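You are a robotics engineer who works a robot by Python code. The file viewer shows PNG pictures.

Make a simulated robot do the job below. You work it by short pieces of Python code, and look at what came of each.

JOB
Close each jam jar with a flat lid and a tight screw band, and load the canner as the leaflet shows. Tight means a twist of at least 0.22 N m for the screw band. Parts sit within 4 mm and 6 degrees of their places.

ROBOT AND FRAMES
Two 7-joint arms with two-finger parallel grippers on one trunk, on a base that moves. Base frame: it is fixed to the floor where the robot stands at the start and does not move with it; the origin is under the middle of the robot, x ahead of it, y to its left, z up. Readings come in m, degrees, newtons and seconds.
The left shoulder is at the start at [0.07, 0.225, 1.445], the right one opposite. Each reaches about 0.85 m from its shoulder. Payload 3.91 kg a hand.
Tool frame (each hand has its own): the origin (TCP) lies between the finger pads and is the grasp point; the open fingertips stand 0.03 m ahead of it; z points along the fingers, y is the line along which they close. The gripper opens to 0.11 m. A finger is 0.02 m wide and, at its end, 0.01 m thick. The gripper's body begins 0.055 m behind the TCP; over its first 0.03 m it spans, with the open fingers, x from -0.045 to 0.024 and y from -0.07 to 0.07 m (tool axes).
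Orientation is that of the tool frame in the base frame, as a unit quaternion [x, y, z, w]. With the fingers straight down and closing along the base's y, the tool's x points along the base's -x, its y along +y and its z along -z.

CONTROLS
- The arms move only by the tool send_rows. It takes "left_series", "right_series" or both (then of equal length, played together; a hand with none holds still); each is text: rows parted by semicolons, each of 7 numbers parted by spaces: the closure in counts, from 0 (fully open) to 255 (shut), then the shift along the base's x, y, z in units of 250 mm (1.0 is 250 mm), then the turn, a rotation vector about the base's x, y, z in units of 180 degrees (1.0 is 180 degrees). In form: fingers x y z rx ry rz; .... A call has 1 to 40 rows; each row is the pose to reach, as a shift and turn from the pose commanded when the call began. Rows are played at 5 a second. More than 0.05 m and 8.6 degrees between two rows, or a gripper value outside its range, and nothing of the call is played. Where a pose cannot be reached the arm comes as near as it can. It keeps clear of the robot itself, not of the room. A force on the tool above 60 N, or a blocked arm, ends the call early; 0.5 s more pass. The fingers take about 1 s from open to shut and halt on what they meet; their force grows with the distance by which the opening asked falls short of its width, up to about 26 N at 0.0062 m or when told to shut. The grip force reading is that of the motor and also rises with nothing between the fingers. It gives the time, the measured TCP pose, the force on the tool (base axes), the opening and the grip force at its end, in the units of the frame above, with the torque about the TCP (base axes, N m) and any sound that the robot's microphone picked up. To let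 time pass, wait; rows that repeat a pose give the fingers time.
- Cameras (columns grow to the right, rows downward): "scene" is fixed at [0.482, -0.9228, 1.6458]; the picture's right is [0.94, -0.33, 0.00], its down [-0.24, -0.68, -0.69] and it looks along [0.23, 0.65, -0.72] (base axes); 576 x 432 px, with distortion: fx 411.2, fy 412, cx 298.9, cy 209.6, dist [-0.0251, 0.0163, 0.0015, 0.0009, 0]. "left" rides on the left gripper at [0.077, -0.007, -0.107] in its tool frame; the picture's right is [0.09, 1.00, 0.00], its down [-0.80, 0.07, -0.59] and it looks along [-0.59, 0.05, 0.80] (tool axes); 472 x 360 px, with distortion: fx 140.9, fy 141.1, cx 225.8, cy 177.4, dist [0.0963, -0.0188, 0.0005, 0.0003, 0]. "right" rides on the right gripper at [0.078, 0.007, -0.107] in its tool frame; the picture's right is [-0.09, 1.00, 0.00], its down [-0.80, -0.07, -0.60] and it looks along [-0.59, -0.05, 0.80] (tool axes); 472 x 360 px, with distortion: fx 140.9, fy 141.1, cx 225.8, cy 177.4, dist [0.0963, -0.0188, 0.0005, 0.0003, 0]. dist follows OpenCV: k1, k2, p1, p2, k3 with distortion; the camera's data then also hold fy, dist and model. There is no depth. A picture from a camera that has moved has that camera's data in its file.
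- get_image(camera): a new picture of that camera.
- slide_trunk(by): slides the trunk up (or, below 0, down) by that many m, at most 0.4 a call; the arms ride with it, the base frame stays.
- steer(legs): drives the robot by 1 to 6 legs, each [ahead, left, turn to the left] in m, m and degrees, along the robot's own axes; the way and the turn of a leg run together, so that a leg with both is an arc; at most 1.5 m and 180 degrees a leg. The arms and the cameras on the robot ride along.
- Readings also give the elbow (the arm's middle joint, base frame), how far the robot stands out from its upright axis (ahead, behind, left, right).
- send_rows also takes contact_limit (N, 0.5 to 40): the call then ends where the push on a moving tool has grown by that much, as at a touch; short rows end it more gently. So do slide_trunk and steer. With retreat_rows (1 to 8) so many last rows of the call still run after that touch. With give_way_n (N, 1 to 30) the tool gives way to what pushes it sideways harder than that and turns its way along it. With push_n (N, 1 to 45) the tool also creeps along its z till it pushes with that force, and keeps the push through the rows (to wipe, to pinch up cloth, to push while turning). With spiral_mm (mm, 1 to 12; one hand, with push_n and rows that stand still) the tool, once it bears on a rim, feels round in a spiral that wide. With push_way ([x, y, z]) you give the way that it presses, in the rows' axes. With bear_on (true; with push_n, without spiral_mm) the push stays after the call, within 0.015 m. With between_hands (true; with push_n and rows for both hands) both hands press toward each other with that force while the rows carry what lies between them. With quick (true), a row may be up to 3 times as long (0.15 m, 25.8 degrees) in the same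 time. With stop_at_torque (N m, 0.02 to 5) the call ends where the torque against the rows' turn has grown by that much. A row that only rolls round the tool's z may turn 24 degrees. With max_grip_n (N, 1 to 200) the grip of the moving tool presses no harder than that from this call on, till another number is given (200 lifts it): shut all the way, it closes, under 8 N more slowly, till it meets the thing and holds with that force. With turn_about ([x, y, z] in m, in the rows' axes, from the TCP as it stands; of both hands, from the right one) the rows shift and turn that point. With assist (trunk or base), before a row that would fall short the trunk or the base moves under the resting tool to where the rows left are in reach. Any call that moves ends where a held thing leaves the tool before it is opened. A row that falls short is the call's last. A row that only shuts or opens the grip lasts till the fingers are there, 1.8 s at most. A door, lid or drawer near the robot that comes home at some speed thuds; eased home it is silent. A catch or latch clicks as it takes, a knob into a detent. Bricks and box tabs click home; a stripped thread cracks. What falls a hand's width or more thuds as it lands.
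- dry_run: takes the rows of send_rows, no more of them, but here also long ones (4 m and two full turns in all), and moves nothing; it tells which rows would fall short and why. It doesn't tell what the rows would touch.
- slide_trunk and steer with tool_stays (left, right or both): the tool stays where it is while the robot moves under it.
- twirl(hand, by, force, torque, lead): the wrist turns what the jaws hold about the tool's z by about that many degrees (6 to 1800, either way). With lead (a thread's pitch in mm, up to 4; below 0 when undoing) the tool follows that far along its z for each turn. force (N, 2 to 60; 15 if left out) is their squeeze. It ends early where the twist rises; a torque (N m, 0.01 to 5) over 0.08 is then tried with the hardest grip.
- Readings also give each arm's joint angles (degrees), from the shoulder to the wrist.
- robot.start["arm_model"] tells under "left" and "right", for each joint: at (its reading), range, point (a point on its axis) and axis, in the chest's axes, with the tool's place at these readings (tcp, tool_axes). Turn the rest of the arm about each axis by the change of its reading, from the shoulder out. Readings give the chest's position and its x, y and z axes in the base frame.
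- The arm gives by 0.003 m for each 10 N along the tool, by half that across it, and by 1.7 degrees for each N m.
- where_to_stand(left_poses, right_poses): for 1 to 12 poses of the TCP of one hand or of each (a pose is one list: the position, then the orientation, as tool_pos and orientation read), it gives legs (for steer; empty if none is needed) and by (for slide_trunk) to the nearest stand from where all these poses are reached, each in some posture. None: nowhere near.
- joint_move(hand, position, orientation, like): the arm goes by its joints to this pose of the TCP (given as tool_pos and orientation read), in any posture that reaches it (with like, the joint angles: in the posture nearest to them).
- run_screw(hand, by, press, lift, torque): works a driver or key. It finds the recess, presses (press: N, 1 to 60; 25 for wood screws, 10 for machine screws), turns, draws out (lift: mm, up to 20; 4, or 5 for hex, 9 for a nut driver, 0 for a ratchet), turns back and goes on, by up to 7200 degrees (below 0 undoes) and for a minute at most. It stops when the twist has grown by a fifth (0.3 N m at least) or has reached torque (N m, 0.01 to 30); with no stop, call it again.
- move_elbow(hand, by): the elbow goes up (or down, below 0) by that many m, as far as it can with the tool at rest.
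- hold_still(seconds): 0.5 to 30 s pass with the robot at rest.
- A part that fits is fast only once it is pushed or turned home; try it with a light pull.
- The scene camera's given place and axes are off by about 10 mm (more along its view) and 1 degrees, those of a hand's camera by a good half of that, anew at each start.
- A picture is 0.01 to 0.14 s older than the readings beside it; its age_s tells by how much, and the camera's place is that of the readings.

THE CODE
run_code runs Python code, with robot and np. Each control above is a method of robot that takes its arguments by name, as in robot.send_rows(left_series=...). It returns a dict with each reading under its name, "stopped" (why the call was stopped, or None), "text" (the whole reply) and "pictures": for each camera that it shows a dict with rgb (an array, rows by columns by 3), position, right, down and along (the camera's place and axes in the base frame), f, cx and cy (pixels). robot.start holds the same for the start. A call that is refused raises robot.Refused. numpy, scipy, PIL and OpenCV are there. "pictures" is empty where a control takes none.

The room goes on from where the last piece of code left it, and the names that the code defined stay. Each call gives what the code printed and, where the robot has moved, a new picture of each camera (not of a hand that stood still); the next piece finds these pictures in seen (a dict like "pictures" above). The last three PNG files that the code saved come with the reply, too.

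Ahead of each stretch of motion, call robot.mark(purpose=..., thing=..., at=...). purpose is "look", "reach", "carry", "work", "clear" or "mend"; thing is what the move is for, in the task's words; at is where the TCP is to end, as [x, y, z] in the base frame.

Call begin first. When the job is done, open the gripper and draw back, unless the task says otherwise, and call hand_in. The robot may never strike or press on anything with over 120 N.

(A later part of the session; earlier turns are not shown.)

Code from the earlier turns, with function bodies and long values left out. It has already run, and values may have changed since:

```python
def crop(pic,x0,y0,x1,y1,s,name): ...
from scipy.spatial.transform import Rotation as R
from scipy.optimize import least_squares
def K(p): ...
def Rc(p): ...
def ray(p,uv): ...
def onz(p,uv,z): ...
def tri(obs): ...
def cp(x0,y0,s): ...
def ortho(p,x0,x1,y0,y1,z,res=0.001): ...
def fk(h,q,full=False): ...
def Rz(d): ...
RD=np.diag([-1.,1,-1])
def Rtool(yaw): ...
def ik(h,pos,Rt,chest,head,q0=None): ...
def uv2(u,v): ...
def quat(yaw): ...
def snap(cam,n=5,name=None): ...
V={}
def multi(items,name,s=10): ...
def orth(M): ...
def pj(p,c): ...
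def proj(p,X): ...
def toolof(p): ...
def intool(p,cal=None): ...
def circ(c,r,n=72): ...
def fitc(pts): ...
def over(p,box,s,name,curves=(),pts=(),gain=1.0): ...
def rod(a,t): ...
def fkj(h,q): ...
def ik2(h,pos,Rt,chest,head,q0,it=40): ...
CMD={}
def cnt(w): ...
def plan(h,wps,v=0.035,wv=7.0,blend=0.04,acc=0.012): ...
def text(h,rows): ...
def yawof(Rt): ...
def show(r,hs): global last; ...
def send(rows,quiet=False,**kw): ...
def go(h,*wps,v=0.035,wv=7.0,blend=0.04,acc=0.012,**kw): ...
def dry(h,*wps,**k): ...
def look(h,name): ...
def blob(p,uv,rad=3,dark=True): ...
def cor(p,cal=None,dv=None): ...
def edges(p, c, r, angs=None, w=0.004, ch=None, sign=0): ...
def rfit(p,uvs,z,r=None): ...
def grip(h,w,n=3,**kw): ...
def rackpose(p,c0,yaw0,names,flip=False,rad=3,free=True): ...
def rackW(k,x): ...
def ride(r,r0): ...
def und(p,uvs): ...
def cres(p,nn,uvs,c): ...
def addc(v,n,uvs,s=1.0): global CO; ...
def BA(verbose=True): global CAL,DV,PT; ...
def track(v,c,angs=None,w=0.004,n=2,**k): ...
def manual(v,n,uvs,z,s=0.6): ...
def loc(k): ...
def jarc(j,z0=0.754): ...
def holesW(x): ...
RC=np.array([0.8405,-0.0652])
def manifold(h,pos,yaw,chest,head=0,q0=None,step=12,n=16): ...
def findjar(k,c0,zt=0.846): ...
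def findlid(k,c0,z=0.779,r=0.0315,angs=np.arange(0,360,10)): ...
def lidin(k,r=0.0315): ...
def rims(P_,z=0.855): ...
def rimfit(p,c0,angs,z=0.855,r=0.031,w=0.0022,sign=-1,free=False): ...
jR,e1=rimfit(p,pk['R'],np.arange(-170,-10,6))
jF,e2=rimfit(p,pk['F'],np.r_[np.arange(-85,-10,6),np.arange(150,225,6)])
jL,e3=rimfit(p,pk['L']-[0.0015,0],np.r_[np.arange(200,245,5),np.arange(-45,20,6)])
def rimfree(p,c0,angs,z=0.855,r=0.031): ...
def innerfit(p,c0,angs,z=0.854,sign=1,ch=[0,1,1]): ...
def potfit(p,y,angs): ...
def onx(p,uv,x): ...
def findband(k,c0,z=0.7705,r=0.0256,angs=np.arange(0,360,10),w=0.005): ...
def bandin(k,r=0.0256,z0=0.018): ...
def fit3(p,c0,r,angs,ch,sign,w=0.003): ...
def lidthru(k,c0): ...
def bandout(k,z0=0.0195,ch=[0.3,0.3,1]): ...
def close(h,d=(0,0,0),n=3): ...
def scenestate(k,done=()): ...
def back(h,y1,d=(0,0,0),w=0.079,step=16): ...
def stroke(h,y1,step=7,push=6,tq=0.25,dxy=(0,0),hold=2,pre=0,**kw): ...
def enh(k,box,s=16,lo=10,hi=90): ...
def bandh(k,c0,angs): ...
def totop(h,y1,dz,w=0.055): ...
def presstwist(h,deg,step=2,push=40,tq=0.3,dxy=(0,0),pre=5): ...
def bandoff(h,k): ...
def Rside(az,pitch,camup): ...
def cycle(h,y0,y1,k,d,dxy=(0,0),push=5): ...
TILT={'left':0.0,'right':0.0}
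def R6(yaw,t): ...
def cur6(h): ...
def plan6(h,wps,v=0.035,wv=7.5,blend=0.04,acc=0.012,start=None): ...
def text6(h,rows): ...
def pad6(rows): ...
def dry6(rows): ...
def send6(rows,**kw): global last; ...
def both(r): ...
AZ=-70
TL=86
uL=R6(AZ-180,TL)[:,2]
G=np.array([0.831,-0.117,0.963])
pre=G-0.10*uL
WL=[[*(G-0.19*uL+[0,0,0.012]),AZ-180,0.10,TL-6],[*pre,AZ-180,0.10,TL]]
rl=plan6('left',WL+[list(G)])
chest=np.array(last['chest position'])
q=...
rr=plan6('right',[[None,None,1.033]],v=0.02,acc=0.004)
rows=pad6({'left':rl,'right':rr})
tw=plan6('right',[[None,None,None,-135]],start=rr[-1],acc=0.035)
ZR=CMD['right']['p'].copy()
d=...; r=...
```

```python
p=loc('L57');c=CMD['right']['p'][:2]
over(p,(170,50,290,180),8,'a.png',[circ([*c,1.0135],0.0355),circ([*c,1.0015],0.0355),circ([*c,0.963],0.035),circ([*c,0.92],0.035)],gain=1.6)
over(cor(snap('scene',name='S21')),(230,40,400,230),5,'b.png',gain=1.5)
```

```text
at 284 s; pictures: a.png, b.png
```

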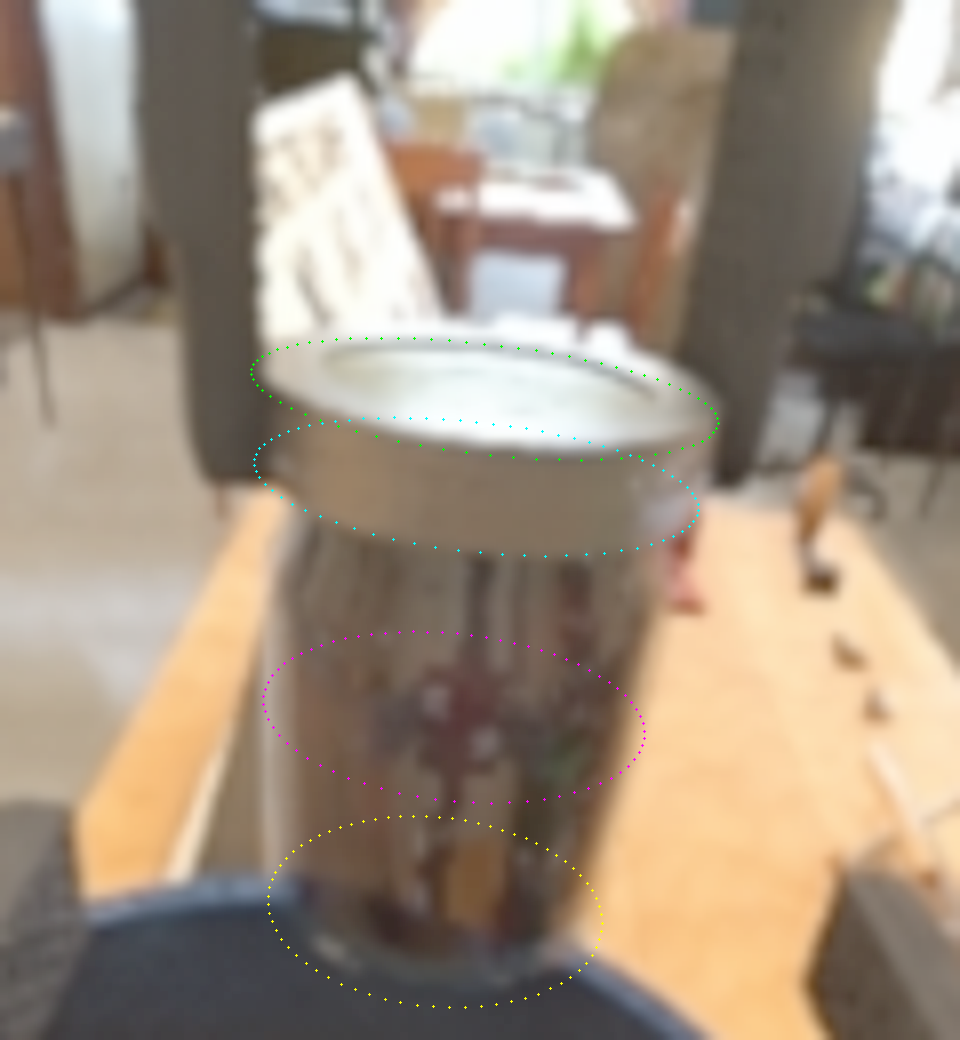

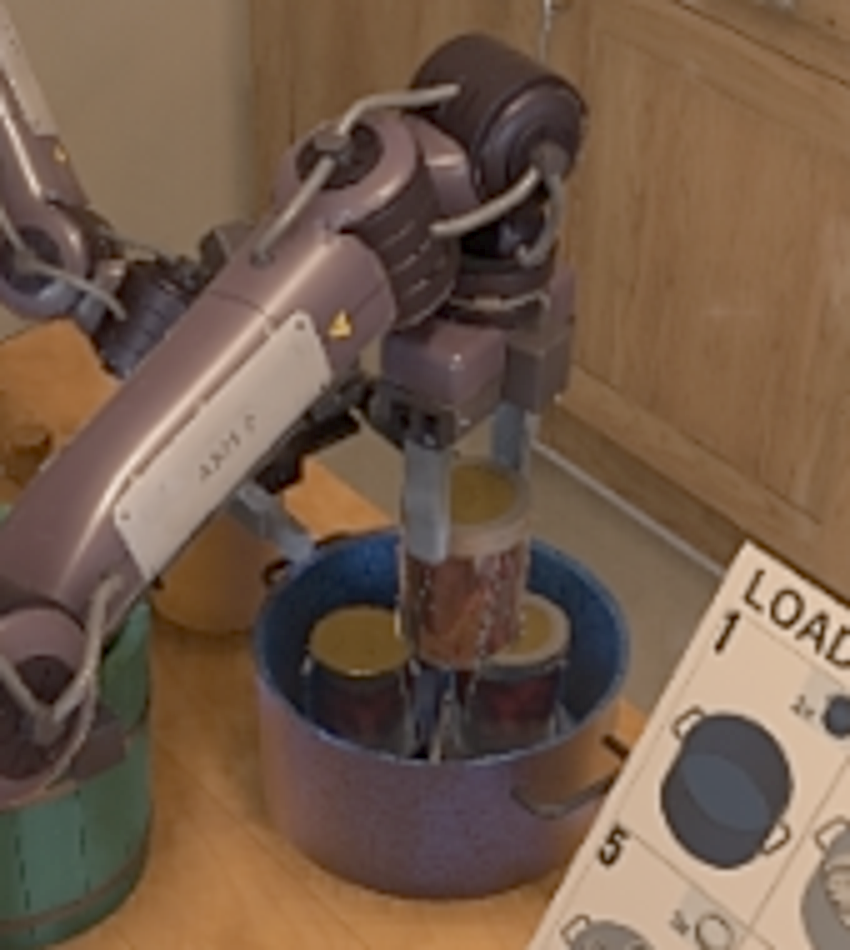

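```python
G=np.array([0.8318,-0.1163,0.963])
r=send6({'left':plan6('left',[[*G,None,0.088]],v=0.018,acc=0.005)})
p=look('left','L58');p=loc('L58');c=CMD['right']['p'][:2]
over(p,(130,50,330,230),5,'a.png',[circ([*c,1.0135],0.0355),circ([*c,1.0015],0.0355),circ([*c,0.963],0.035),circ([*c,0.92],0.035)],gain=1.6)
look('right','R27');over(loc('R27'),(130,30,330,210),5,'b.png',gain=1.6)
```

```text
t 286.6 stopped: None {"left joints allow a turn about the tool's z of": [70.0, -360.0], 'stops so far': 1}
  left pos [0.8311, -0.1162, 0.9613] cmd [   0.8318   -0.1163    0.963  -250.        0.088    86.    ] rot err [-0.1 -0.1  0.1] F [-0.6, 0.4, -0.6] M [0.03, -0.01, 0.03] w 0.0888 g 0.0 q [43.8, 30.5, -111.4, 79.8, 35.4, 21.3, -125.1] chest z 1.4031
  right pos [0.8313, -0.1172, 1.0319] cmd [  0.8313  -0.117    1.033  -55.       0.       0.    ] rot err [ 0.3  0.5 -0. ] F [1.2, 0.2, -4.2] M [-0.03, -0.03, 0.02] w 0.0681 g 26.1 q [7.7, 2.3, -31.4, 106.3, 16.8, -112.8, 70.1] chest z 1.4031
L58 tool by cam [ 0.8315 -0.1155  0.962 ] yaw 109.55 tilt [ 19.81 -53.62]
R27 tool by cam [ 0.8305 -0.1161  1.0305] yaw -55.04 tilt [-0.61  0.27]
at 287 s; pictures: scene, left, a.png, b.png
```

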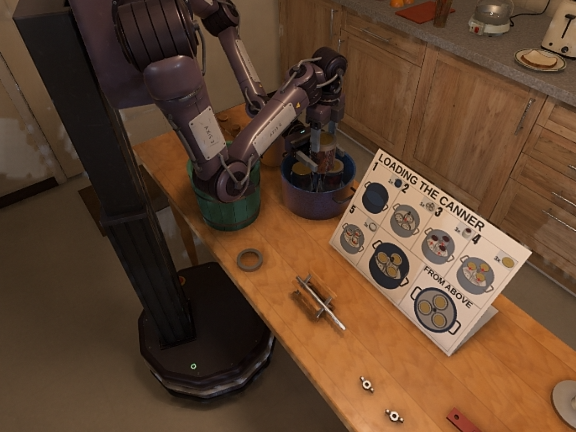

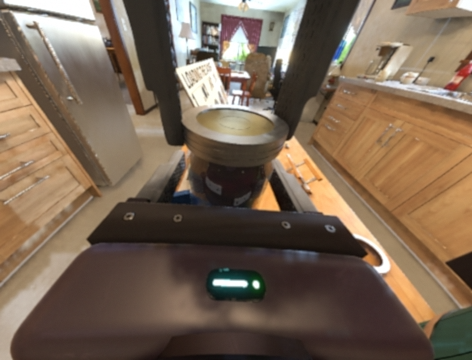

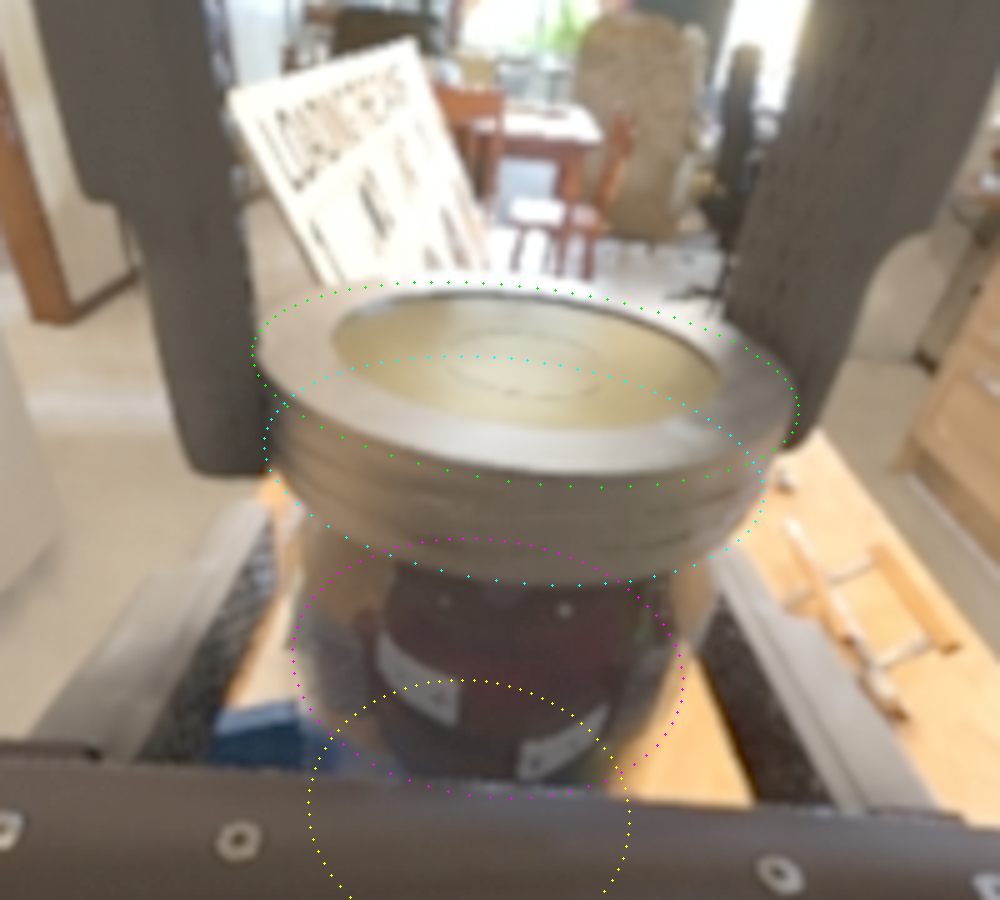

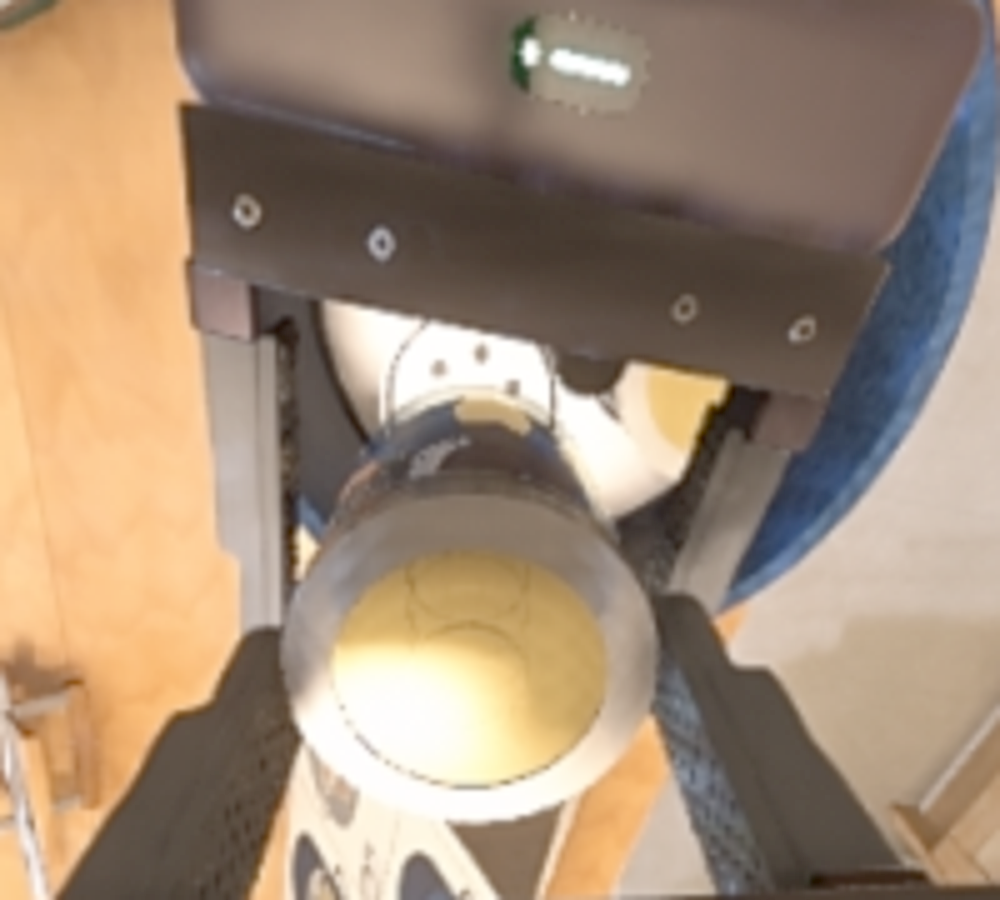

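```python
def grip6(h,w,n=1,**kw):
    x=cur6(h);x[4]=w;return send6({h:np.array([x]*n)},**kw)
r=grip6('left',0.0,2)
```

```text
t 288.3 stopped: None {'left_mean force': [-0.36, -0.01, 0.34], 'right_mean force': [0.34, 0.11, -4.39], "left joints allow a turn about the tool's z of": [70.0, -360.0], 'stops so far': 1}
  left pos [0.8308, -0.1171, 0.9625] cmd [   0.8318   -0.1163    0.963  -250.        0.       86.    ] rot err [-0.1  0.1  0.4] F [-0.4, 0.3, 1.4] M [-0.04, -0.07, -0.01] w 0.0687 g 25.4 q [43.9, 30.5, -111.4, 79.9, 35.3, 21.2, -125.0] chest z 1.4031
  right pos [0.8315, -0.1171, 1.0319] cmd [  0.8313  -0.117    1.033  -55.       0.       0.    ] rot err [ 0.3  0.5 -0. ] F [0.6, 0.1, -4.8] M [0.09, 0.02, 0.03] w 0.0681 g 26.0 q [7.7, 2.3, -31.3, 106.3, 16.8, -112.8, 70.1] chest z 1.4031
at 288 s; pictures: scene, left
```

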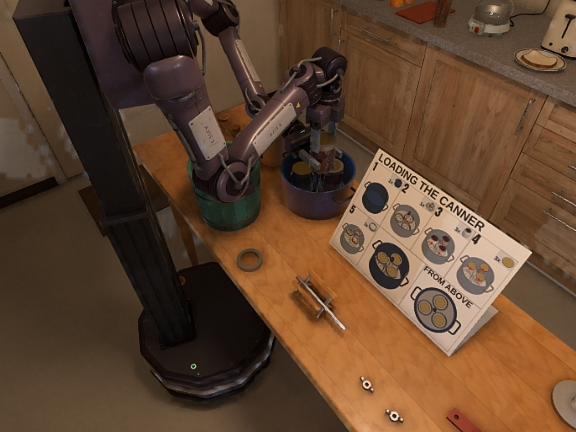

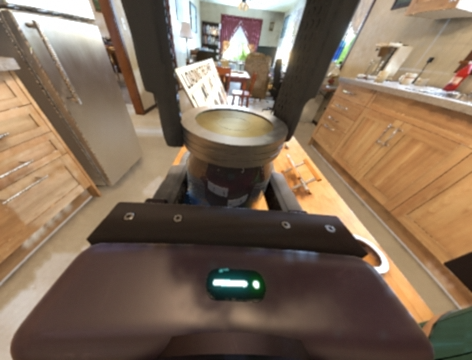

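```python
def twist6(h,deg,step,tq=0.3):
    x=cur6(h);n=int(np.ceil(deg/step));rows=np.array([x]*n);rows[:,3]-=np.linspace(0,deg,n+1)[1:]
    r=send6({h:rows},stop_at_torque=tq);print('twisted',x[3]-CMD[h]['yaw']);print(r['text'].split('chest axes')[1]);return r
robot.mark(purpose='work',thing='screw band on the right jam jar',at=list(CMD['right']['p']))
r=twist6('right',40,1.0)
```

```text
t 296.6 stopped: None {"right joints allow a turn about the tool's z of": [70.0, -90.0], 'stops so far': 1}
  left pos [0.8311, -0.1169, 0.9623] cmd [   0.8318   -0.1163    0.963  -250.        0.       86.    ] rot err [-0.1  0.2  0.1] F [-0.2, -0.6, 0.2] M [-0.04, 0.03, -0.18] w 0.0687 g 25.9 q [44.0, 30.5, -111.4, 79.8, 35.1, 21.4, -124.8] chest z 1.4031
  right pos [0.8309, -0.1173, 1.0306] cmd [  0.8313  -0.117    1.033  -95.       0.       0.    ] rot err [0.4 0.4 0.2] F [0.2, 0.1, -4.7] M [0.06, -0.02, 0.17] w 0.0681 g 26.6 q [10.8, 6.1, -37.2, 105.8, 30.7, -113.6, 102.2] chest z 1.4031
twisted 40.0
: [[1.0, -0.0042, -0.0037], [0.0042, 1.0, -0.0004], [0.0037, 0.0004, 1.0]]
stops so far: 1
at 297 s; pictures: scene, right
```

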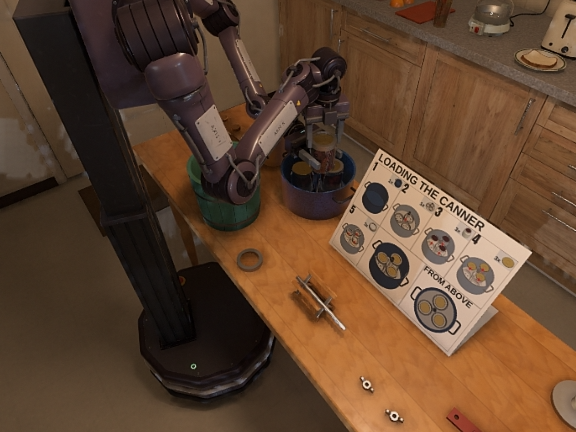

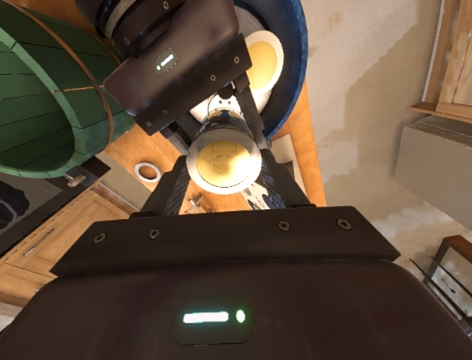

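```python
r=twist6('right',30,1.0,tq=0.13)
```

```text
t 298.1 stopped: stopped in row 4 (right hand): the torque grew by the amount asked; the commanded pose is now the measured one {"right joints allow a turn about the tool's z of": [70.0, -90.0], 'stops so far': 1, 'stopped in row 4 (right hand)': 'the torque grew by the amount asked; the commanded pose is now the measured one'}
  left pos [0.8311, -0.1174, 0.9625] cmd [   0.8318   -0.1163    0.963  -250.        0.       86.    ] rot err [-0.1  0.3 -0.4] F [-0.3, -0.1, -1.2] M [-0.02, 0.01, -0.07] w 0.0687 g 26.0 q [44.2, 30.5, -111.5, 79.8, 34.8, 21.7, -124.6] chest z 1.4031
  right pos [0.831, -0.1178, 1.0307] cmd [  0.8313  -0.117    1.033  -98.0257   0.       0.    ] rot err [ 0.4  0.5 -0. ] F [-0.4, -0.1, -4.6] M [-0.03, 0.0, 0.06] w 0.0681 g 26.2 q [11.1, 6.4, -37.6, 105.7, 31.8, -113.8, 104.8] chest z 1.4031
twisted 3.025652444378821
: [[1.0, -0.0042, -0.0037], [0.0042, 1.0, -0.0004], [0.0037, 0.0004, 1.0]]
stops so far: 1
stopped in row 4 (right hand): the torque grew by the amount asked; the commanded pose is now the measured one
at 298 s; pictures: scene, right
```

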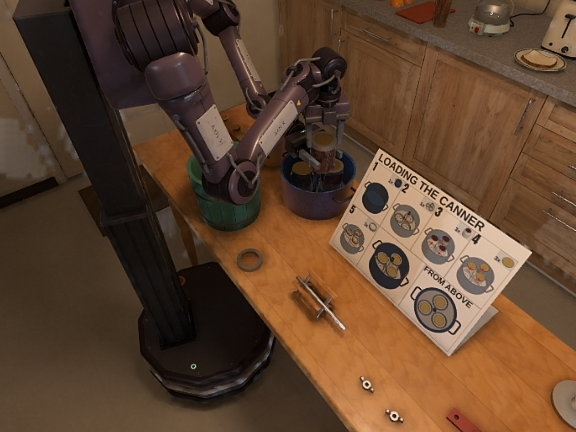

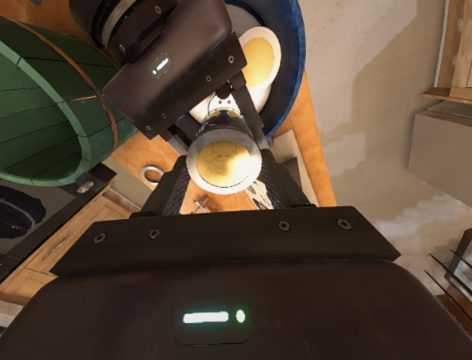

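```python
g=robot.get_image(camera='right');print({k:g.get(k) for k in ('time','left_ft_torque','right_ft_torque')})
r=twist6('right',30,1.0,tq=0.26)
```

```text
{'time': None, 'left_ft_torque': None, 'right_ft_torque': None}
t 299.2 stopped: stopped in row 3 (right hand): the torque grew by the amount asked; the commanded pose is now the measured one {"right joints allow a turn about the tool's z of": [70.0, -90.0], 'stops so far': 1, 'stopped in row 3 (right hand)': 'the torque grew by the amount asked; the commanded pose is now the measured one'}
  left pos [0.8308, -0.1172, 0.9627] cmd [   0.8318   -0.1163    0.963  -250.        0.       86.    ] rot err [-0.3  0.6 -0.8] F [0.3, 0.9, 0.6] M [0.0, -0.02, 0.05] w 0.0687 g 25.9 q [44.3, 30.5, -111.5, 79.6, 34.6, 22.3, -124.3] chest z 1.4031
  right pos [0.831, -0.1174, 1.0309] cmd [  0.8313  -0.117    1.033  -99.816    0.       0.    ] rot err [ 0.2  0.8 -0. ] F [-1.1, 0.2, -3.6] M [-0.02, 0.0, -0.01] w 0.0681 g 25.6 q [11.5, 6.5, -38.0, 105.4, 32.2, -114.2, 106.3] chest z 1.4031
twisted 1.7903257624770959
: [[1.0, -0.0042, -0.0037], [0.0042, 1.0, -0.0004], [0.0037, 0.0004, 1.0]]
stops so far: 1
stopped in row 3 (right hand): the torque grew by the amount asked; the commanded pose is now the measured one
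at 299 s; pictures: scene, left
```

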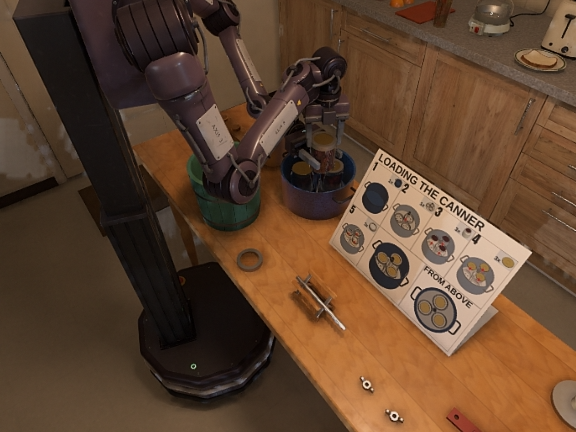

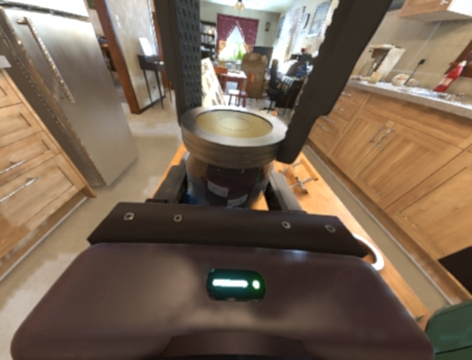

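```python
r=twist6('right',20,0.8,tq=0.34)
```

```text
t 300.3 stopped: stopped in row 4 (right hand): the torque grew by the amount asked; the commanded pose is now the measured one {"right joints allow a turn about the tool's z of": [70.0, -90.0], 'stops so far': 1, 'stopped in row 4 (right hand)': 'the torque grew by the amount asked; the commanded pose is now the measured one'}
  left pos [0.8307, -0.1171, 0.9629] cmd [   0.8318   -0.1163    0.963  -250.        0.       86.    ] rot err [-0.2  0.7 -1.3] F [0.1, 0.5, 0.5] M [-0.09, 0.0, -0.05] w 0.0687 g 25.7 q [44.6, 30.5, -111.6, 79.6, 34.2, 22.7, -124.1] chest z 1.4031
  right pos [0.8309, -0.1174, 1.0311] cmd [   0.8313   -0.117     1.033  -100.6223    0.        0.    ] rot err [ 0.3  0.7 -0. ] F [0.7, -0.9, -4.2] M [-0.01, 0.0, 0.0] w 0.0681 g 26.3 q [11.5, 6.5, -38.0, 105.4, 32.6, -114.3, 106.9] chest z 1.4031
twisted 0.8063489344074668
: [[1.0, -0.0042, -0.0037], [0.0041, 1.0, -0.0004], [0.0037, 0.0004, 1.0]]
stops so far: 1
stopped in row 4 (right hand): the torque grew by the amount asked; the commanded pose is now the measured one
at 300 s; pictures: scene
```

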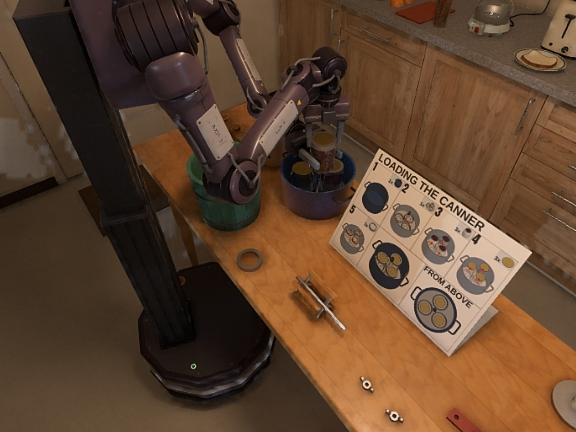

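```python
ROVR={}
def text6(h,rows):
    c=cur6(h);R0=ROVR.get(h,R6(c[3],c[5]))
    return '; '.join('%d %.5f %.5f %.5f %.5f %.5f %.5f'%(cnt(r[4]),*((r[:3]-c[:3])/0.25),*(R.from_matrix(R6(r[3],r[5])@R0.T).as_rotvec()/np.pi)) for r in rows)
_send6=send6
def send6(rows,**kw):
    r=_send6(rows,**kw)
    for h in rows: ROVR.pop(h,None)
    return r
def resync(h,rot=True):
    CMD[h]['p']=np.array(last[h+'_tool_pos'],float)
    if rot: ROVR[h]=R.from_quat(last[h+'_orientation']).as_matrix()
resync('right',False);resync('left',False);RL0=R.from_quat(last['left_orientation']).as_matrix()
robot.mark(purpose='clear',thing='right jam jar',at=[0.765,0.065,0.98])
r=grip6('left',0.095)
ROVR['left']=RL0
WAIT=[0.765,0.065,0.98]
rl=plan6('left',[WAIT],v=0.03,acc=0.008)
rr=plan6('right',[[0.8297,-0.118,0.935]],v=0.016,acc=0.004)
rr=np.vstack([[cur6('right')]*6,rr]);print(rl[:,:3],rr[:,2])
robot.mark(purpose='carry',thing='right jam jar, back into its pocket',at=[0.8297,-0.118,0.876])
r=send6({'left':rl,'right':rr})
d=bandoff('right','R28')
```

```text
t 301.1 stopped: None {'left_mean force': [-0.18, 0.2, -0.19], 'right_mean force': [0.01, 0.0, -4.28], "left joints allow a turn about the tool's z of": [70.0, -360.0], 'stops so far': 1}
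  left pos [0.8302, -0.1171, 0.9625] cmd [   0.8307   -0.1171    0.9629 -250.        0.095    86.    ] rot err [-0.2  0.7 -1.3] F [1.5, 0.6, 0.5] M [-0.01, 0.01, 0.01] w 0.0949 g 0.1 q [44.6, 30.5, -111.6, 79.6, 34.2, 22.7, -124.1] chest z 1.4031
  right pos [0.8309, -0.1174, 1.031] cmd [   0.8309   -0.1174    1.0311 -100.6223    0.        0.    ] rot err [0.5 0.7 0.2] F [0.3, 0.0, -4.4] M [-0.02, 0.0, 0.02] w 0.0681 g 26.4 q [11.5, 6.5, -38.0, 105.4, 32.5, -114.2, 106.7] chest z 1.4031
[[ 0.8281 -0.11    0.9636]
 [ 0.823  -0.0958  0.9649]
 [ 0.8153 -0.0745  0.9669]
 [ 0.8057 -0.0479  0.9694]
 [ 0.7961 -0.0213  0.9719]
 [ 0.7865  0.0054  0.9744]
 [ 0.7773  0.0309  0.9768]
 [ 0.7706  0.0494  0.9785]
 [ 0.7665  0.0607  0.9796]
 [ 0.765   0.065   0.98  ]] [1.0311 1.0311 1.0311 1.0311 1.0311 1.0311 1.0275 1.0202 1.0093 0.9947 0.9801 0.9656 0.9525 0.943  0.9372 0.935 ]
t 305.2 stopped: None {"left joints allow a turn about the tool's z of": [50.0, -360.0], "right joints allow a turn about the tool's z of": [100.0, -120.0], 'stops so far': 1}
  left pos [0.7647, 0.0644, 0.9812] cmd [   0.765    0.065    0.98  -250.       0.095   86.   ] rot err [-0.1 -0.2 -0.2] F [-0.4, 0.5, 0.4] M [0.05, 0.01, 0.01] w 0.0949 g 0.0 q [43.7, 58.9, -117.3, 94.3, 40.3, 37.8, -127.7] chest z 1.4024
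  right pos [0.8295, -0.1169, 0.9355] cmd [   0.8297   -0.118     0.935  -100.6223    0.        0.    ] rot err [0.4 0.8 0.2] F [-0.4, 0.1, -4.8] M [0.02, 0.0, 0.01] w 0.0681 g 26.2 q [4.6, 1.4, -33.8, 93.4, 33.4, -98.0, 100.6] chest z 1.4024
R28 band in tool [0.     0.     0.0185] base [ 0.     -0.     -0.0185] top z 0.9170141283715394
at 305 s; pictures: scene, right, left
```

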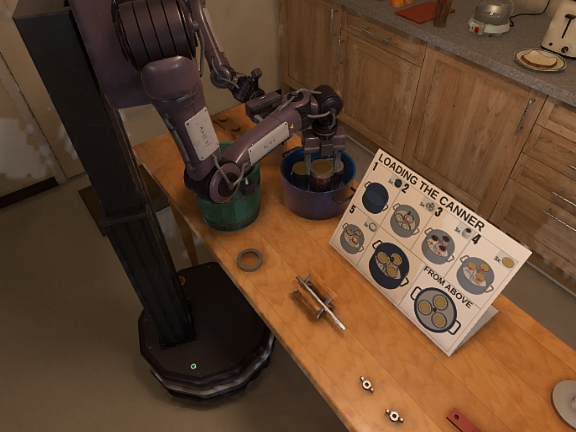

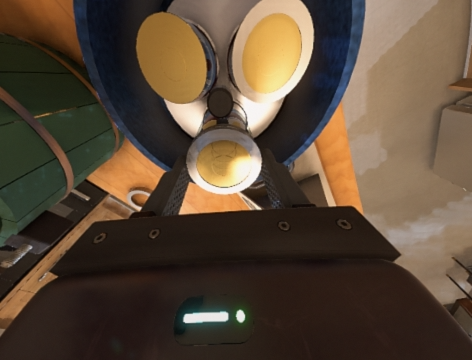

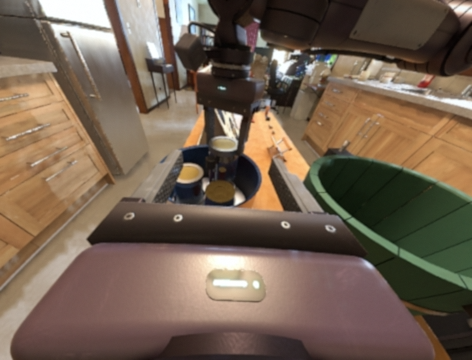

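```python
p=loc('R28');print(RC,jR,jF,jL)
def visang(p,c,r,step=4):
    A_=np.arange(0,360,step);X=np.c_[c[0]+r*np.cos(np.radians(A_)),c[1]+r*np.sin(np.radians(A_)),np.full(len(A_),c[2])];u=proj(p,X)
    ok=(u[:,0]>15)&(u[:,0]<457)&(u[:,1]>12)&(u[:,1]<195)&~((u[:,0]>135)&(u[:,0]<315)&(u[:,1]>145))
    cs=((X-p['position'])@p['along'])/np.linalg.norm(X-p['position'],axis=1)
    return A_[ok&(cs>0.5)]
def potc(k):
    p=loc(k);a=visang(p,[*RC,0.8745],0.112);pc=potfit(p,0,a);return pc,fit3(p,[*pc,0.8745],0.112,a,[1,0,-1],1)[0]
pc,q=potc('R28')
bF=fit3(p,[0.893,-0.053,0.857],0.0355,visang(p,[0.893,-0.053,0.857],0.0355),[0.3,0.3,1],-1)[0]
bFi=fit3(p,[0.893,-0.053,0.857],0.0256,visang(p,[0.893,-0.053,0.857],0.0256),[0,0,1],1)[0]
lL=fit3(p,[0.802,-0.032,0.856],0.0315,visang(p,[0.802,-0.032,0.856],0.0315),[1,1,-0.7],-1)[0]
over(p,(60,0,380,200),3.5,'a.png',[circ(q,0.112),circ(bF,0.0355),circ(lL,0.0315),circ([*q[:2],0.902],0.011),circ([0.8295,-0.118,0.823],0.035)],gain=1.4)
```

```text
[ 0.8405 -0.0652] [ 0.829  -0.1172] [ 0.8895 -0.0487] [ 0.7999 -0.0311]
pot [ 0.8393 -0.0676  0.8745] 0.00035 25 (array([ 0.8391, -0.0675,  0.8745]), 0.1125)
fit3 [ 0.8391 -0.0674  0.8752] 0.04 at z0 (array([ 0.8391, -0.0675,  0.8745]), 0.1125)
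fit3 [ 0.8908 -0.0537  0.8556] 0.11 at z0 (array([ 0.8905, -0.0537,  0.857 ]), 0.0352)
fit3 [ 0.8899 -0.0537  0.86  ] 0.11 at z0 (array([ 0.8906, -0.0537,  0.857 ]), 0.0261)
fit3 [ 0.8015 -0.0341  0.8544] 0.17 at z0 (array([ 0.8019, -0.0342,  0.856 ]), 0.0312)
at 305 s; pictures: a.png
```

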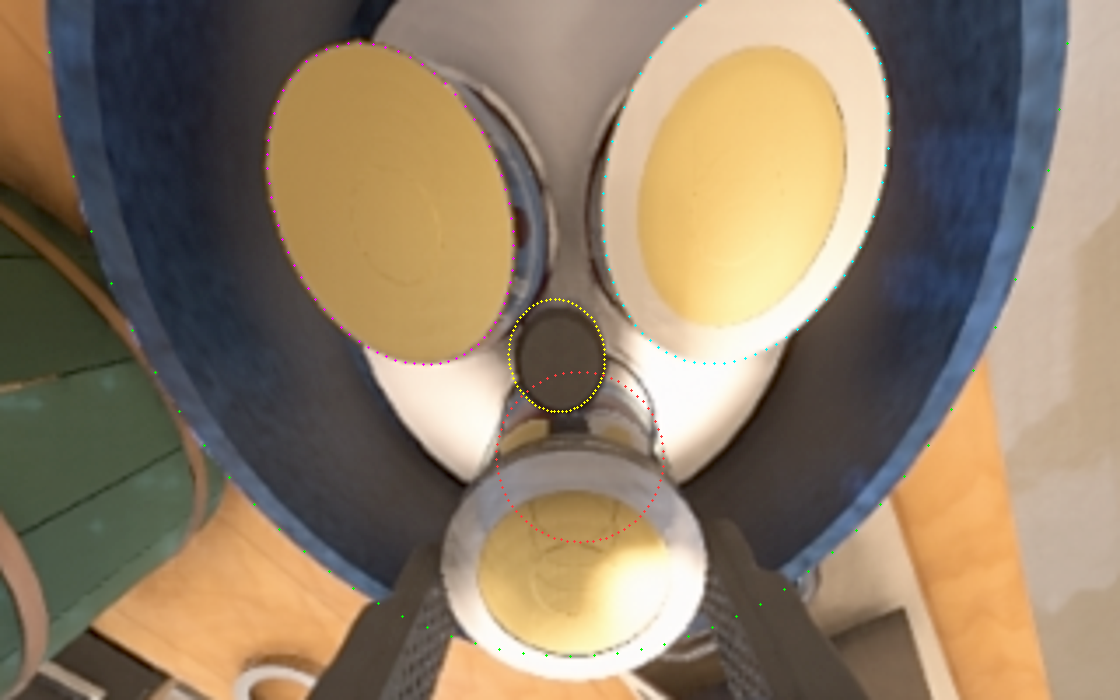

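```python
ROVR['right']=R.from_rotvec(np.radians([0.35,0.7,0.1])).as_matrix()@R6(CMD['right']['yaw'],0)
x=cur6('right');zs=np.r_[0.933,np.arange(0.929,0.883,-0.0048),np.arange(0.8825,0.870,-0.0015)]
rows=np.array([np.r_[x[:2]+(np.array([0.8282,-0.1188])-x[:2])*min(1,(i+1)/4),z,x[3:]] for i,z in enumerate(zs)])
r=send6({'right':rows},contact_limit=3.5)
d=bandoff('right','R29');pc,q=potc('R29');print('band-pot',CMD['right']['p']+d-q)
```

```text
t 309.6 stopped: stopped in row 19 (right hand): the force on the tool changed by as much as was asked; the commanded pose now lies on the row's line, as far along as the tool got {"right joints allow a turn about the tool's z of": [50.0, -360.0], 'stops so far': 1, 'stopped in row 19 (right hand)': "the force on the tool changed by as much as was asked; the commanded pose now lies on the row's line, as far along as the tool got"}
  left pos [0.7648, 0.0644, 0.9811] cmd [   0.765    0.065    0.98  -250.       0.095   86.   ] rot err [ 0.  -0.2 -0.4] F [0.3, 0.1, 0.4] M [0.01, 0.01, 0.02] w 0.0949 g 0.2 q [43.7, 58.9, -117.3, 94.3, 40.3, 37.8, -127.7] chest z 1.4024
  right pos [0.8288, -0.1167, 0.8769] cmd [   0.8282   -0.1188    0.8769 -100.6223    0.        0.    ] rot err [-0.1  0.1  0.2] F [-0.2, -0.2, -4.3] M [0.02, 0.04, 0.04] w 0.0681 g 26.4 q [2.0, -3.1, -29.3, 84.1, 31.8, -86.7, 97.7] chest z 1.4024
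R29 band in tool [-0.0003 -0.      0.0187] base [-0.0001 -0.0003 -0.0187] top z 0.8582285100825267
pot [ 0.8408 -0.0685  0.8745] 0.00023 19 (array([ 0.8405, -0.0683,  0.8745]), 0.1124)
fit3 [ 0.8416 -0.0688  0.8739] 0.11 at z0 (array([ 0.8415, -0.0688,  0.8745]), 0.1113)
band-pot [-0.0134 -0.0504 -0.0157]
at 310 s; pictures: scene, right
```

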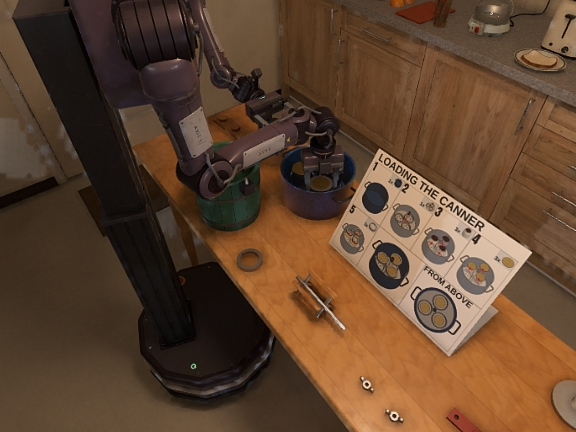

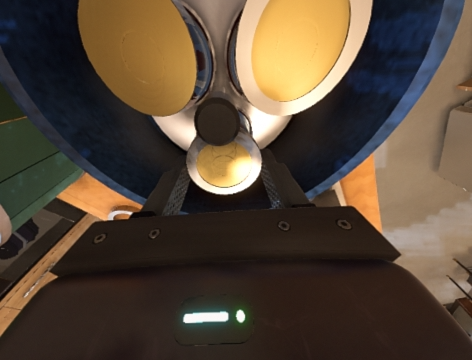

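```python
p=loc('R29')
bF2=fit3(p,[0.892,-0.054,0.857],0.0355,visang(p,[0.892,-0.054,0.857],0.0355),[0.3,0.3,1],-1)[1]
lL2=fit3(p,[0.803,-0.035,0.856],0.0315,visang(p,[0.803,-0.035,0.856],0.0315),[1,1,-0.7],-1)[1]
sh=((bF2-bF)[:2]+(lL2-lL)[:2]+(pc-np.array([0.8393,-0.0676])))/3;print(sh)
tgt=np.array([0.828,-0.1195])+sh-d[:2];print(tgt)
assert np.linalg.norm(tgt-CMD['right']['p'][:2])<0.003
x=cur6('right');a_=x.copy();a_[:2]=tgt;b_=a_.copy();b_[2]-=0.002
r=send6({'right':np.array([a_,b_,b_])})
r=grip6('right',0.079)
d=bandoff('right','R30');pc,q=potc('R30');print('band-pot',CMD['right']['p']+d-np.r_[pc,0.8745])
```

```text
fit3 [ 0.8907 -0.0533  0.857 ] 0.11 at z0 (array([ 0.8907, -0.0533,  0.857 ]), 0.0355)
fit3 [ 0.8014 -0.0337  0.8559] 0.16 at z0 (array([ 0.8014, -0.0336,  0.856 ]), 0.0315)
[ 0.0005 -0.    ]
[ 0.8285 -0.1192]
t 310.2 stopped: None {"right joints allow a turn about the tool's z of": [50.0, -360.0], 'stops so far': 1}
  left pos [0.7644, 0.0645, 0.9814] cmd [   0.765    0.065    0.98  -250.       0.095   86.   ] rot err [-0.  -0.2 -0.3] F [0.3, 0.2, -1.0] M [-0.02, 0.03, -0.01] w 0.0949 g 0.0 q [43.7, 58.9, -117.3, 94.3, 40.3, 37.8, -127.7] chest z 1.4021
  right pos [0.8286, -0.1168, 0.8768] cmd [   0.8285   -0.1192    0.8749 -100.6223    0.        0.    ] rot err [0.  0.  0.2] F [0.6, -1.3, 0.1] M [0.07, -0.01, 0.01] w 0.0681 g 25.8 q [1.9, -3.2, -29.1, 84.1, 31.8, -86.5, 97.6] chest z 1.4021
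t 311.4 stopped: None {'left_mean force': [-0.06, -0.04, -0.18], 'right_mean force': [-0.21, -0.36, -0.46], "right joints allow a turn about the tool's z of": [50.0, -360.0], 'stops so far': 1}
  left pos [0.7648, 0.0646, 0.9811] cmd [   0.765    0.065    0.98  -250.       0.095   86.   ] rot err [-0.1 -0.2 -0.2] F [-0.4, -0.4, 0.4] M [-0.03, -0.03, -0.05] w 0.0949 g 0.0 q [43.7, 58.9, -117.3, 94.3, 40.3, 37.8, -127.7] chest z 1.402
  right pos [0.8285, -0.1183, 0.8751] cmd [   0.8285   -0.1192    0.8749 -100.6223    0.079     0.    ] rot err [-0.1  0.1  0.2] F [-0.2, 0.1, -0.3] M [-0.01, 0.0, -0.02] w 0.0795 g 0.1 q [2.1, -3.3, -29.2, 83.7, 31.8, -86.6, 97.7] chest z 1.402
R30 band in tool [-0.001   0.0003  0.0182] base [ 0.0001 -0.001  -0.0182] top z 0.8568582779445281
pot [ 0.8407 -0.0691  0.8745] 0.00015 15 (array([ 0.8412, -0.0695,  0.8745]), 0.1115)
fit3 [ 0.8392 -0.0678  0.8761] 0.13 at z0 (array([ 0.8391, -0.0681,  0.8745]), 0.1138)
band-pot [-0.0121 -0.0511 -0.0178]
at 311 s; pictures: scene, right
```

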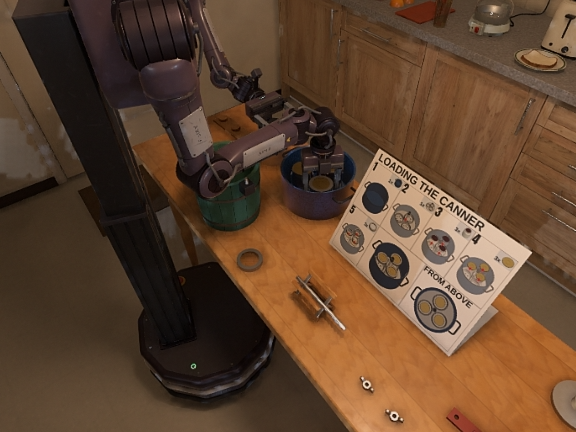

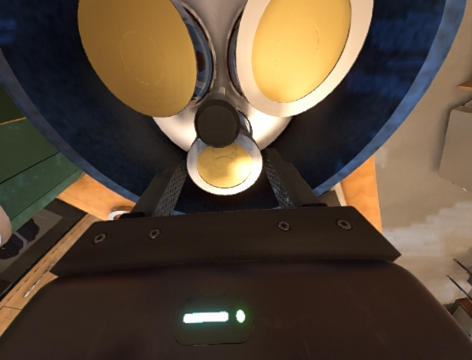

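```python
FX=[0.8908,-0.0533]
WF=[[None,None,0.952,-96],[*FX,0.952,-34],[None,None,0.90,-28]]
rr=plan6('right',WF,v=0.022,acc=0.006,blend=0.022)
for x in rr:
    u=Rtool(x[3])[:,1][:2];print(x[:4].round(3),'tip z %.3f'%(x[2]-0.03),'knob d %.3f'%min(np.linalg.norm(x[:2]+s*0.046*u-[0.8396,-0.068]) for s in (1,-1)),'wall r %.3f'%max(np.linalg.norm(x[:2]+s*0.052*u-[0.8396,-0.068]) for s in (1,-1)))
r2=plan6('right',[[None,None,1.033],[None,None,None,-75]],start=rr[-1],acc=0.03,blend=0.001)
AZF=-52;uF=R6(AZF-180,TL)[:,2];GF=np.r_[FX,0.963]
rl=plan6('left',[[*(GF-0.09*uF),AZF-180,0.1],[*GF,None,0.088]],acc=0.03)
rl=np.vstack([[cur6('left')]*(len(rr)+3),rl])
dry6({'right':np.vstack([rr,r2]),'left':rl});
```

```text
[   0.829   -0.119    0.881 -100.279] tip z 0.851 knob d 0.069 wall r 0.075
[  0.829  -0.119   0.892 -99.591] tip z 0.862 knob d 0.068 wall r 0.075
[  0.829  -0.119   0.909 -98.56 ] tip z 0.879 knob d 0.067 wall r 0.076
[  0.829  -0.119   0.93  -97.297] tip z 0.900 knob d 0.067 wall r 0.077
[  0.832  -0.116   0.949 -92.932] tip z 0.919 knob d 0.063 wall r 0.075
[  0.839  -0.108   0.952 -85.767] tip z 0.922 knob d 0.058 wall r 0.069
[  0.846  -0.101   0.952 -78.602] tip z 0.922 knob d 0.057 wall r 0.062
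[  0.853  -0.093   0.952 -71.438] tip z 0.922 knob d 0.050 wall r 0.063
[  0.86   -0.085   0.952 -64.273] tip z 0.922 knob d 0.043 wall r 0.068
[  0.868  -0.078   0.952 -57.108] tip z 0.922 knob d 0.036 wall r 0.074
[  0.875  -0.07    0.952 -49.943] tip z 0.922 knob d 0.032 wall r 0.081
[  0.882  -0.063   0.952 -42.778] tip z 0.922 knob d 0.031 wall r 0.089
[  0.889  -0.056   0.947 -35.613] tip z 0.917 knob d 0.033 wall r 0.096
[  0.891  -0.053   0.928 -31.175] tip z 0.898 knob d 0.037 wall r 0.098
[  0.891  -0.053   0.913 -29.455] tip z 0.883 knob d 0.038 wall r 0.097
[  0.891  -0.053   0.903 -28.397] tip z 0.873 knob d 0.039 wall r 0.097
[  0.891  -0.053   0.9   -28.   ] tip z 0.870 knob d 0.039 wall r 0.097
[28, 28] right hand would fall short: row 13, 14, 15, 16, 17, 18, 19, 20 (row 13: the arm would meet the robot's body; short by 0.005 m and 3.0 degrees; another posture of the arm reaches the last pose; with assist the robot looks for a place from which the rows are in reach)
at 311 s; pictures: scene
```

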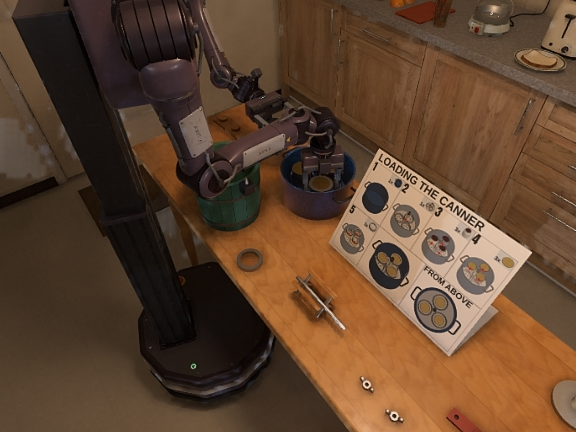

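```python
W2=[0.745,0.12,0.985]
for yaw in (-28,-125):
  for wl in (None,W2):
    rr=plan6('right',[[None,None,0.952],[*FX,0.952,yaw],[None,None,0.876,yaw]],v=0.022,acc=0.006,blend=0.022)
    r2=plan6('right',[[None,None,1.033]],start=rr[-1],acc=0.03,blend=0.001)
    rows={'right':np.vstack([rr,r2])}
    if wl: rows['left']=plan6('left',[wl])
    print(yaw,wl,len(rr));dry6(rows)
```

```text
-28 None 19
[25] right hand would fall short: row 14, 15, 16, 17, 18, 19, 20, 21, 22, 23, 24 (row 14: the arm would meet the robot's body; short by 0.005 m and 4.0 degrees; another posture of the arm reaches the last pose; with assist the robot looks for a place from which the rows are in reach)
-28 [0.745, 0.12, 0.985] 19
[25, 25] right hand would fall short: row 14, 15, 16, 17, 18, 19, 20, 21, 22, 23, 24 (row 14: the arm would meet the robot's body; short by 0.005 m and 4.0 degrees; another posture of the arm reaches the last pose; with assist the robot looks for a place from which the rows are in reach)
-125 None 14
[20] right hand would fall short: row 9, 10, 11, 12, 13, 14, 15, 16, 17 (row 9: the arm would meet the robot's body; short by 0.011 m and 3.0 degrees; another posture of the arm reaches the last pose; with assist the robot looks for a place from which the rows are in reach)
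-125 [0.745, 0.12, 0.985] 14
[20, 20] right hand would fall short: row 9, 10, 11, 12, 13, 14, 15, 16, 17 (row 9: the arm would meet the robot's body; short by 0.011 m and 3.0 degrees; another posture of the arm reaches the last pose; with assist the robot looks for a place from which the rows are in reach)
at 311 s; pictures: scene
```

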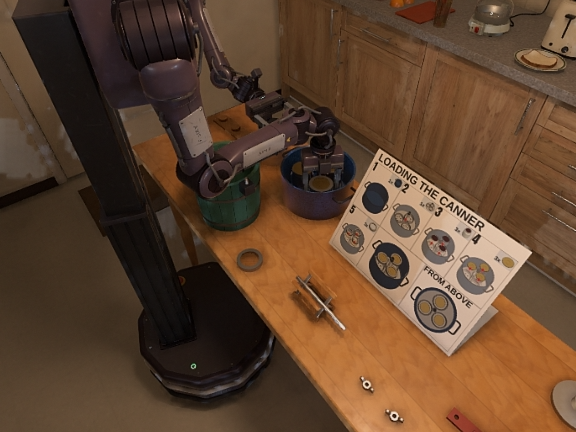

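```python
chest=np.array(last['chest position']);qR=np.array(last['right_joint angles'])
def ikel(pos,Rt,j2,q0):
    def f(q):
        a,b,pts,J=fkj('right',q);return np.r_[(a+chest-pos)*1000,300*R.from_matrix(Rt@b.T).as_rotvec(),q[1]-j2]
    s=least_squares(f,q0);return s.x,s.cost,fkj('right',s.x)[2][3]+chest
for nm,pos,yaw in (('Rup',[0.8285,-0.119,0.95],-100),('Flow',[*FX,0.876],-28),('Fhigh',[*FX,1.033],-40),('band1',[0.5758,-0.248,0.791],-55),('Llow',[0.802,-0.033,0.878],5),('Llow',[0.802,-0.033,0.878],-90),('Lhigh',[0.802,-0.033,1.033],-50)):
    q=qR.copy()
    for j2 in (0,10,20,30):
        q,c_,el=ikel(np.array(pos),Rtool(yaw),j2,q);print(nm,yaw,q.round(0),round(c_,2),el.round(3))
```

```text
Rup -100 [  2.   0. -26.  97.   5. -99. 121.] 0.0 [ 0.504 -0.27   1.103]
Rup -100 [  27.   10.  -64.   81.   98. -119.   61.] 0.0 [ 0.62  -0.313  1.14 ]
Rup -100 [  45.   14.  -92.   75.  117. -142.   63.] 18.38 [ 0.687 -0.333  1.194]
Rup -100 [  45.   15.  -92.   76.  117. -142.   63.] 124.78 [ 0.686 -0.335  1.194]
Flow -28 [ 38.  -0. -47.  49. -67. -60. 132.] 0.0 [ 0.673 -0.264  1.176]
Flow -28 [ 53.   3. -79.  49. -69. -32. 154.] 27.35 [ 0.719 -0.275  1.225]
Flow -28 [ 53.   4. -80.  51. -69. -32. 155.] 142.9 [ 0.72  -0.28   1.226]
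Flow -28 [ 53.   5. -80.  52. -69. -31. 156.] 349.33 [ 0.72  -0.285  1.226]
Fhigh -40 [  39.   -0.  -61.   74.   82. -124.   14.] 0.0 [ 0.673 -0.262  1.175]
Fhigh -40 [  56.    3.  -88.   65.  106. -150.    7.] 25.38 [ 0.726 -0.276  1.236]
Fhigh -40 [  56.    4.  -88.   66.  106. -150.    7.] 140.92 [ 0.726 -0.279  1.236]
Fhigh -40 [  56.    4.  -88.   67.  106. -150.    8.] 350.1 [ 0.726 -0.282  1.236]
band1 -55 [-46.   0.  -7. 105.  10. -60.  51.] 0.0 [ 0.276 -0.277  1.177]
band1 -55 [-44.  10. -11. 105.   2. -60.  68.] 0.0 [ 0.283 -0.327  1.176]
band1 -55 [-42.  20. -17. 105.  -6. -60.  86.] 0.0 [ 0.302 -0.376  1.177]
band1 -55 [-37.  30. -24. 105. -14. -59. 104.] 0.0 [ 0.333 -0.422  1.179]
Llow 5 [ 20.  -0. -39.  70. -71. -77. 103.] 0.0 [ 0.594 -0.266  1.126]
Llow 5 [ 48.   8. -83.  69. -73. -38. 138.] 2.6 [ 0.702 -0.3    1.205]
Llow 5 [ 48.   8. -83.  70. -73. -38. 138.] 71.24 [ 0.702 -0.304  1.205]
Llow 5 [ 48.   9. -83.  71. -72. -38. 138.] 233.19 [ 0.701 -0.307  1.205]
Llow -90 [ 20.   0. -39.  70. -71. -77. 198.] 0.0 [ 0.594 -0.266  1.126]
Llow -90 [ 48.   8. -83.  69. -73. -38. 233.] 2.6 [ 0.702 -0.3    1.205]
Llow -90 [ 48.   8. -83.  70. -73. -38. 233.] 71.24 [ 0.702 -0.304  1.205]
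Llow -90 [ 48.   9. -83.  71. -72. -38. 233.] 233.18 [ 0.701 -0.307  1.205]
Lhigh -50 [  13.    0.  -46.  102.   25. -113.   73.] 0.0 [ 0.556 -0.265  1.113]
Lhigh -50 [  46.    8.  -86.   90.   94. -137.   38.] 1.93 [ 0.694 -0.302  1.197]
Lhigh -50 [  46.    9.  -86.   90.   94. -137.   39.] 68.97 [ 0.694 -0.304  1.197]
Lhigh -50 [  46.    9.  -86.   91.   94. -137.   39.] 231.69 [ 0.694 -0.306  1.197]
at 311 s; pictures: none, as the robot has not moved
```

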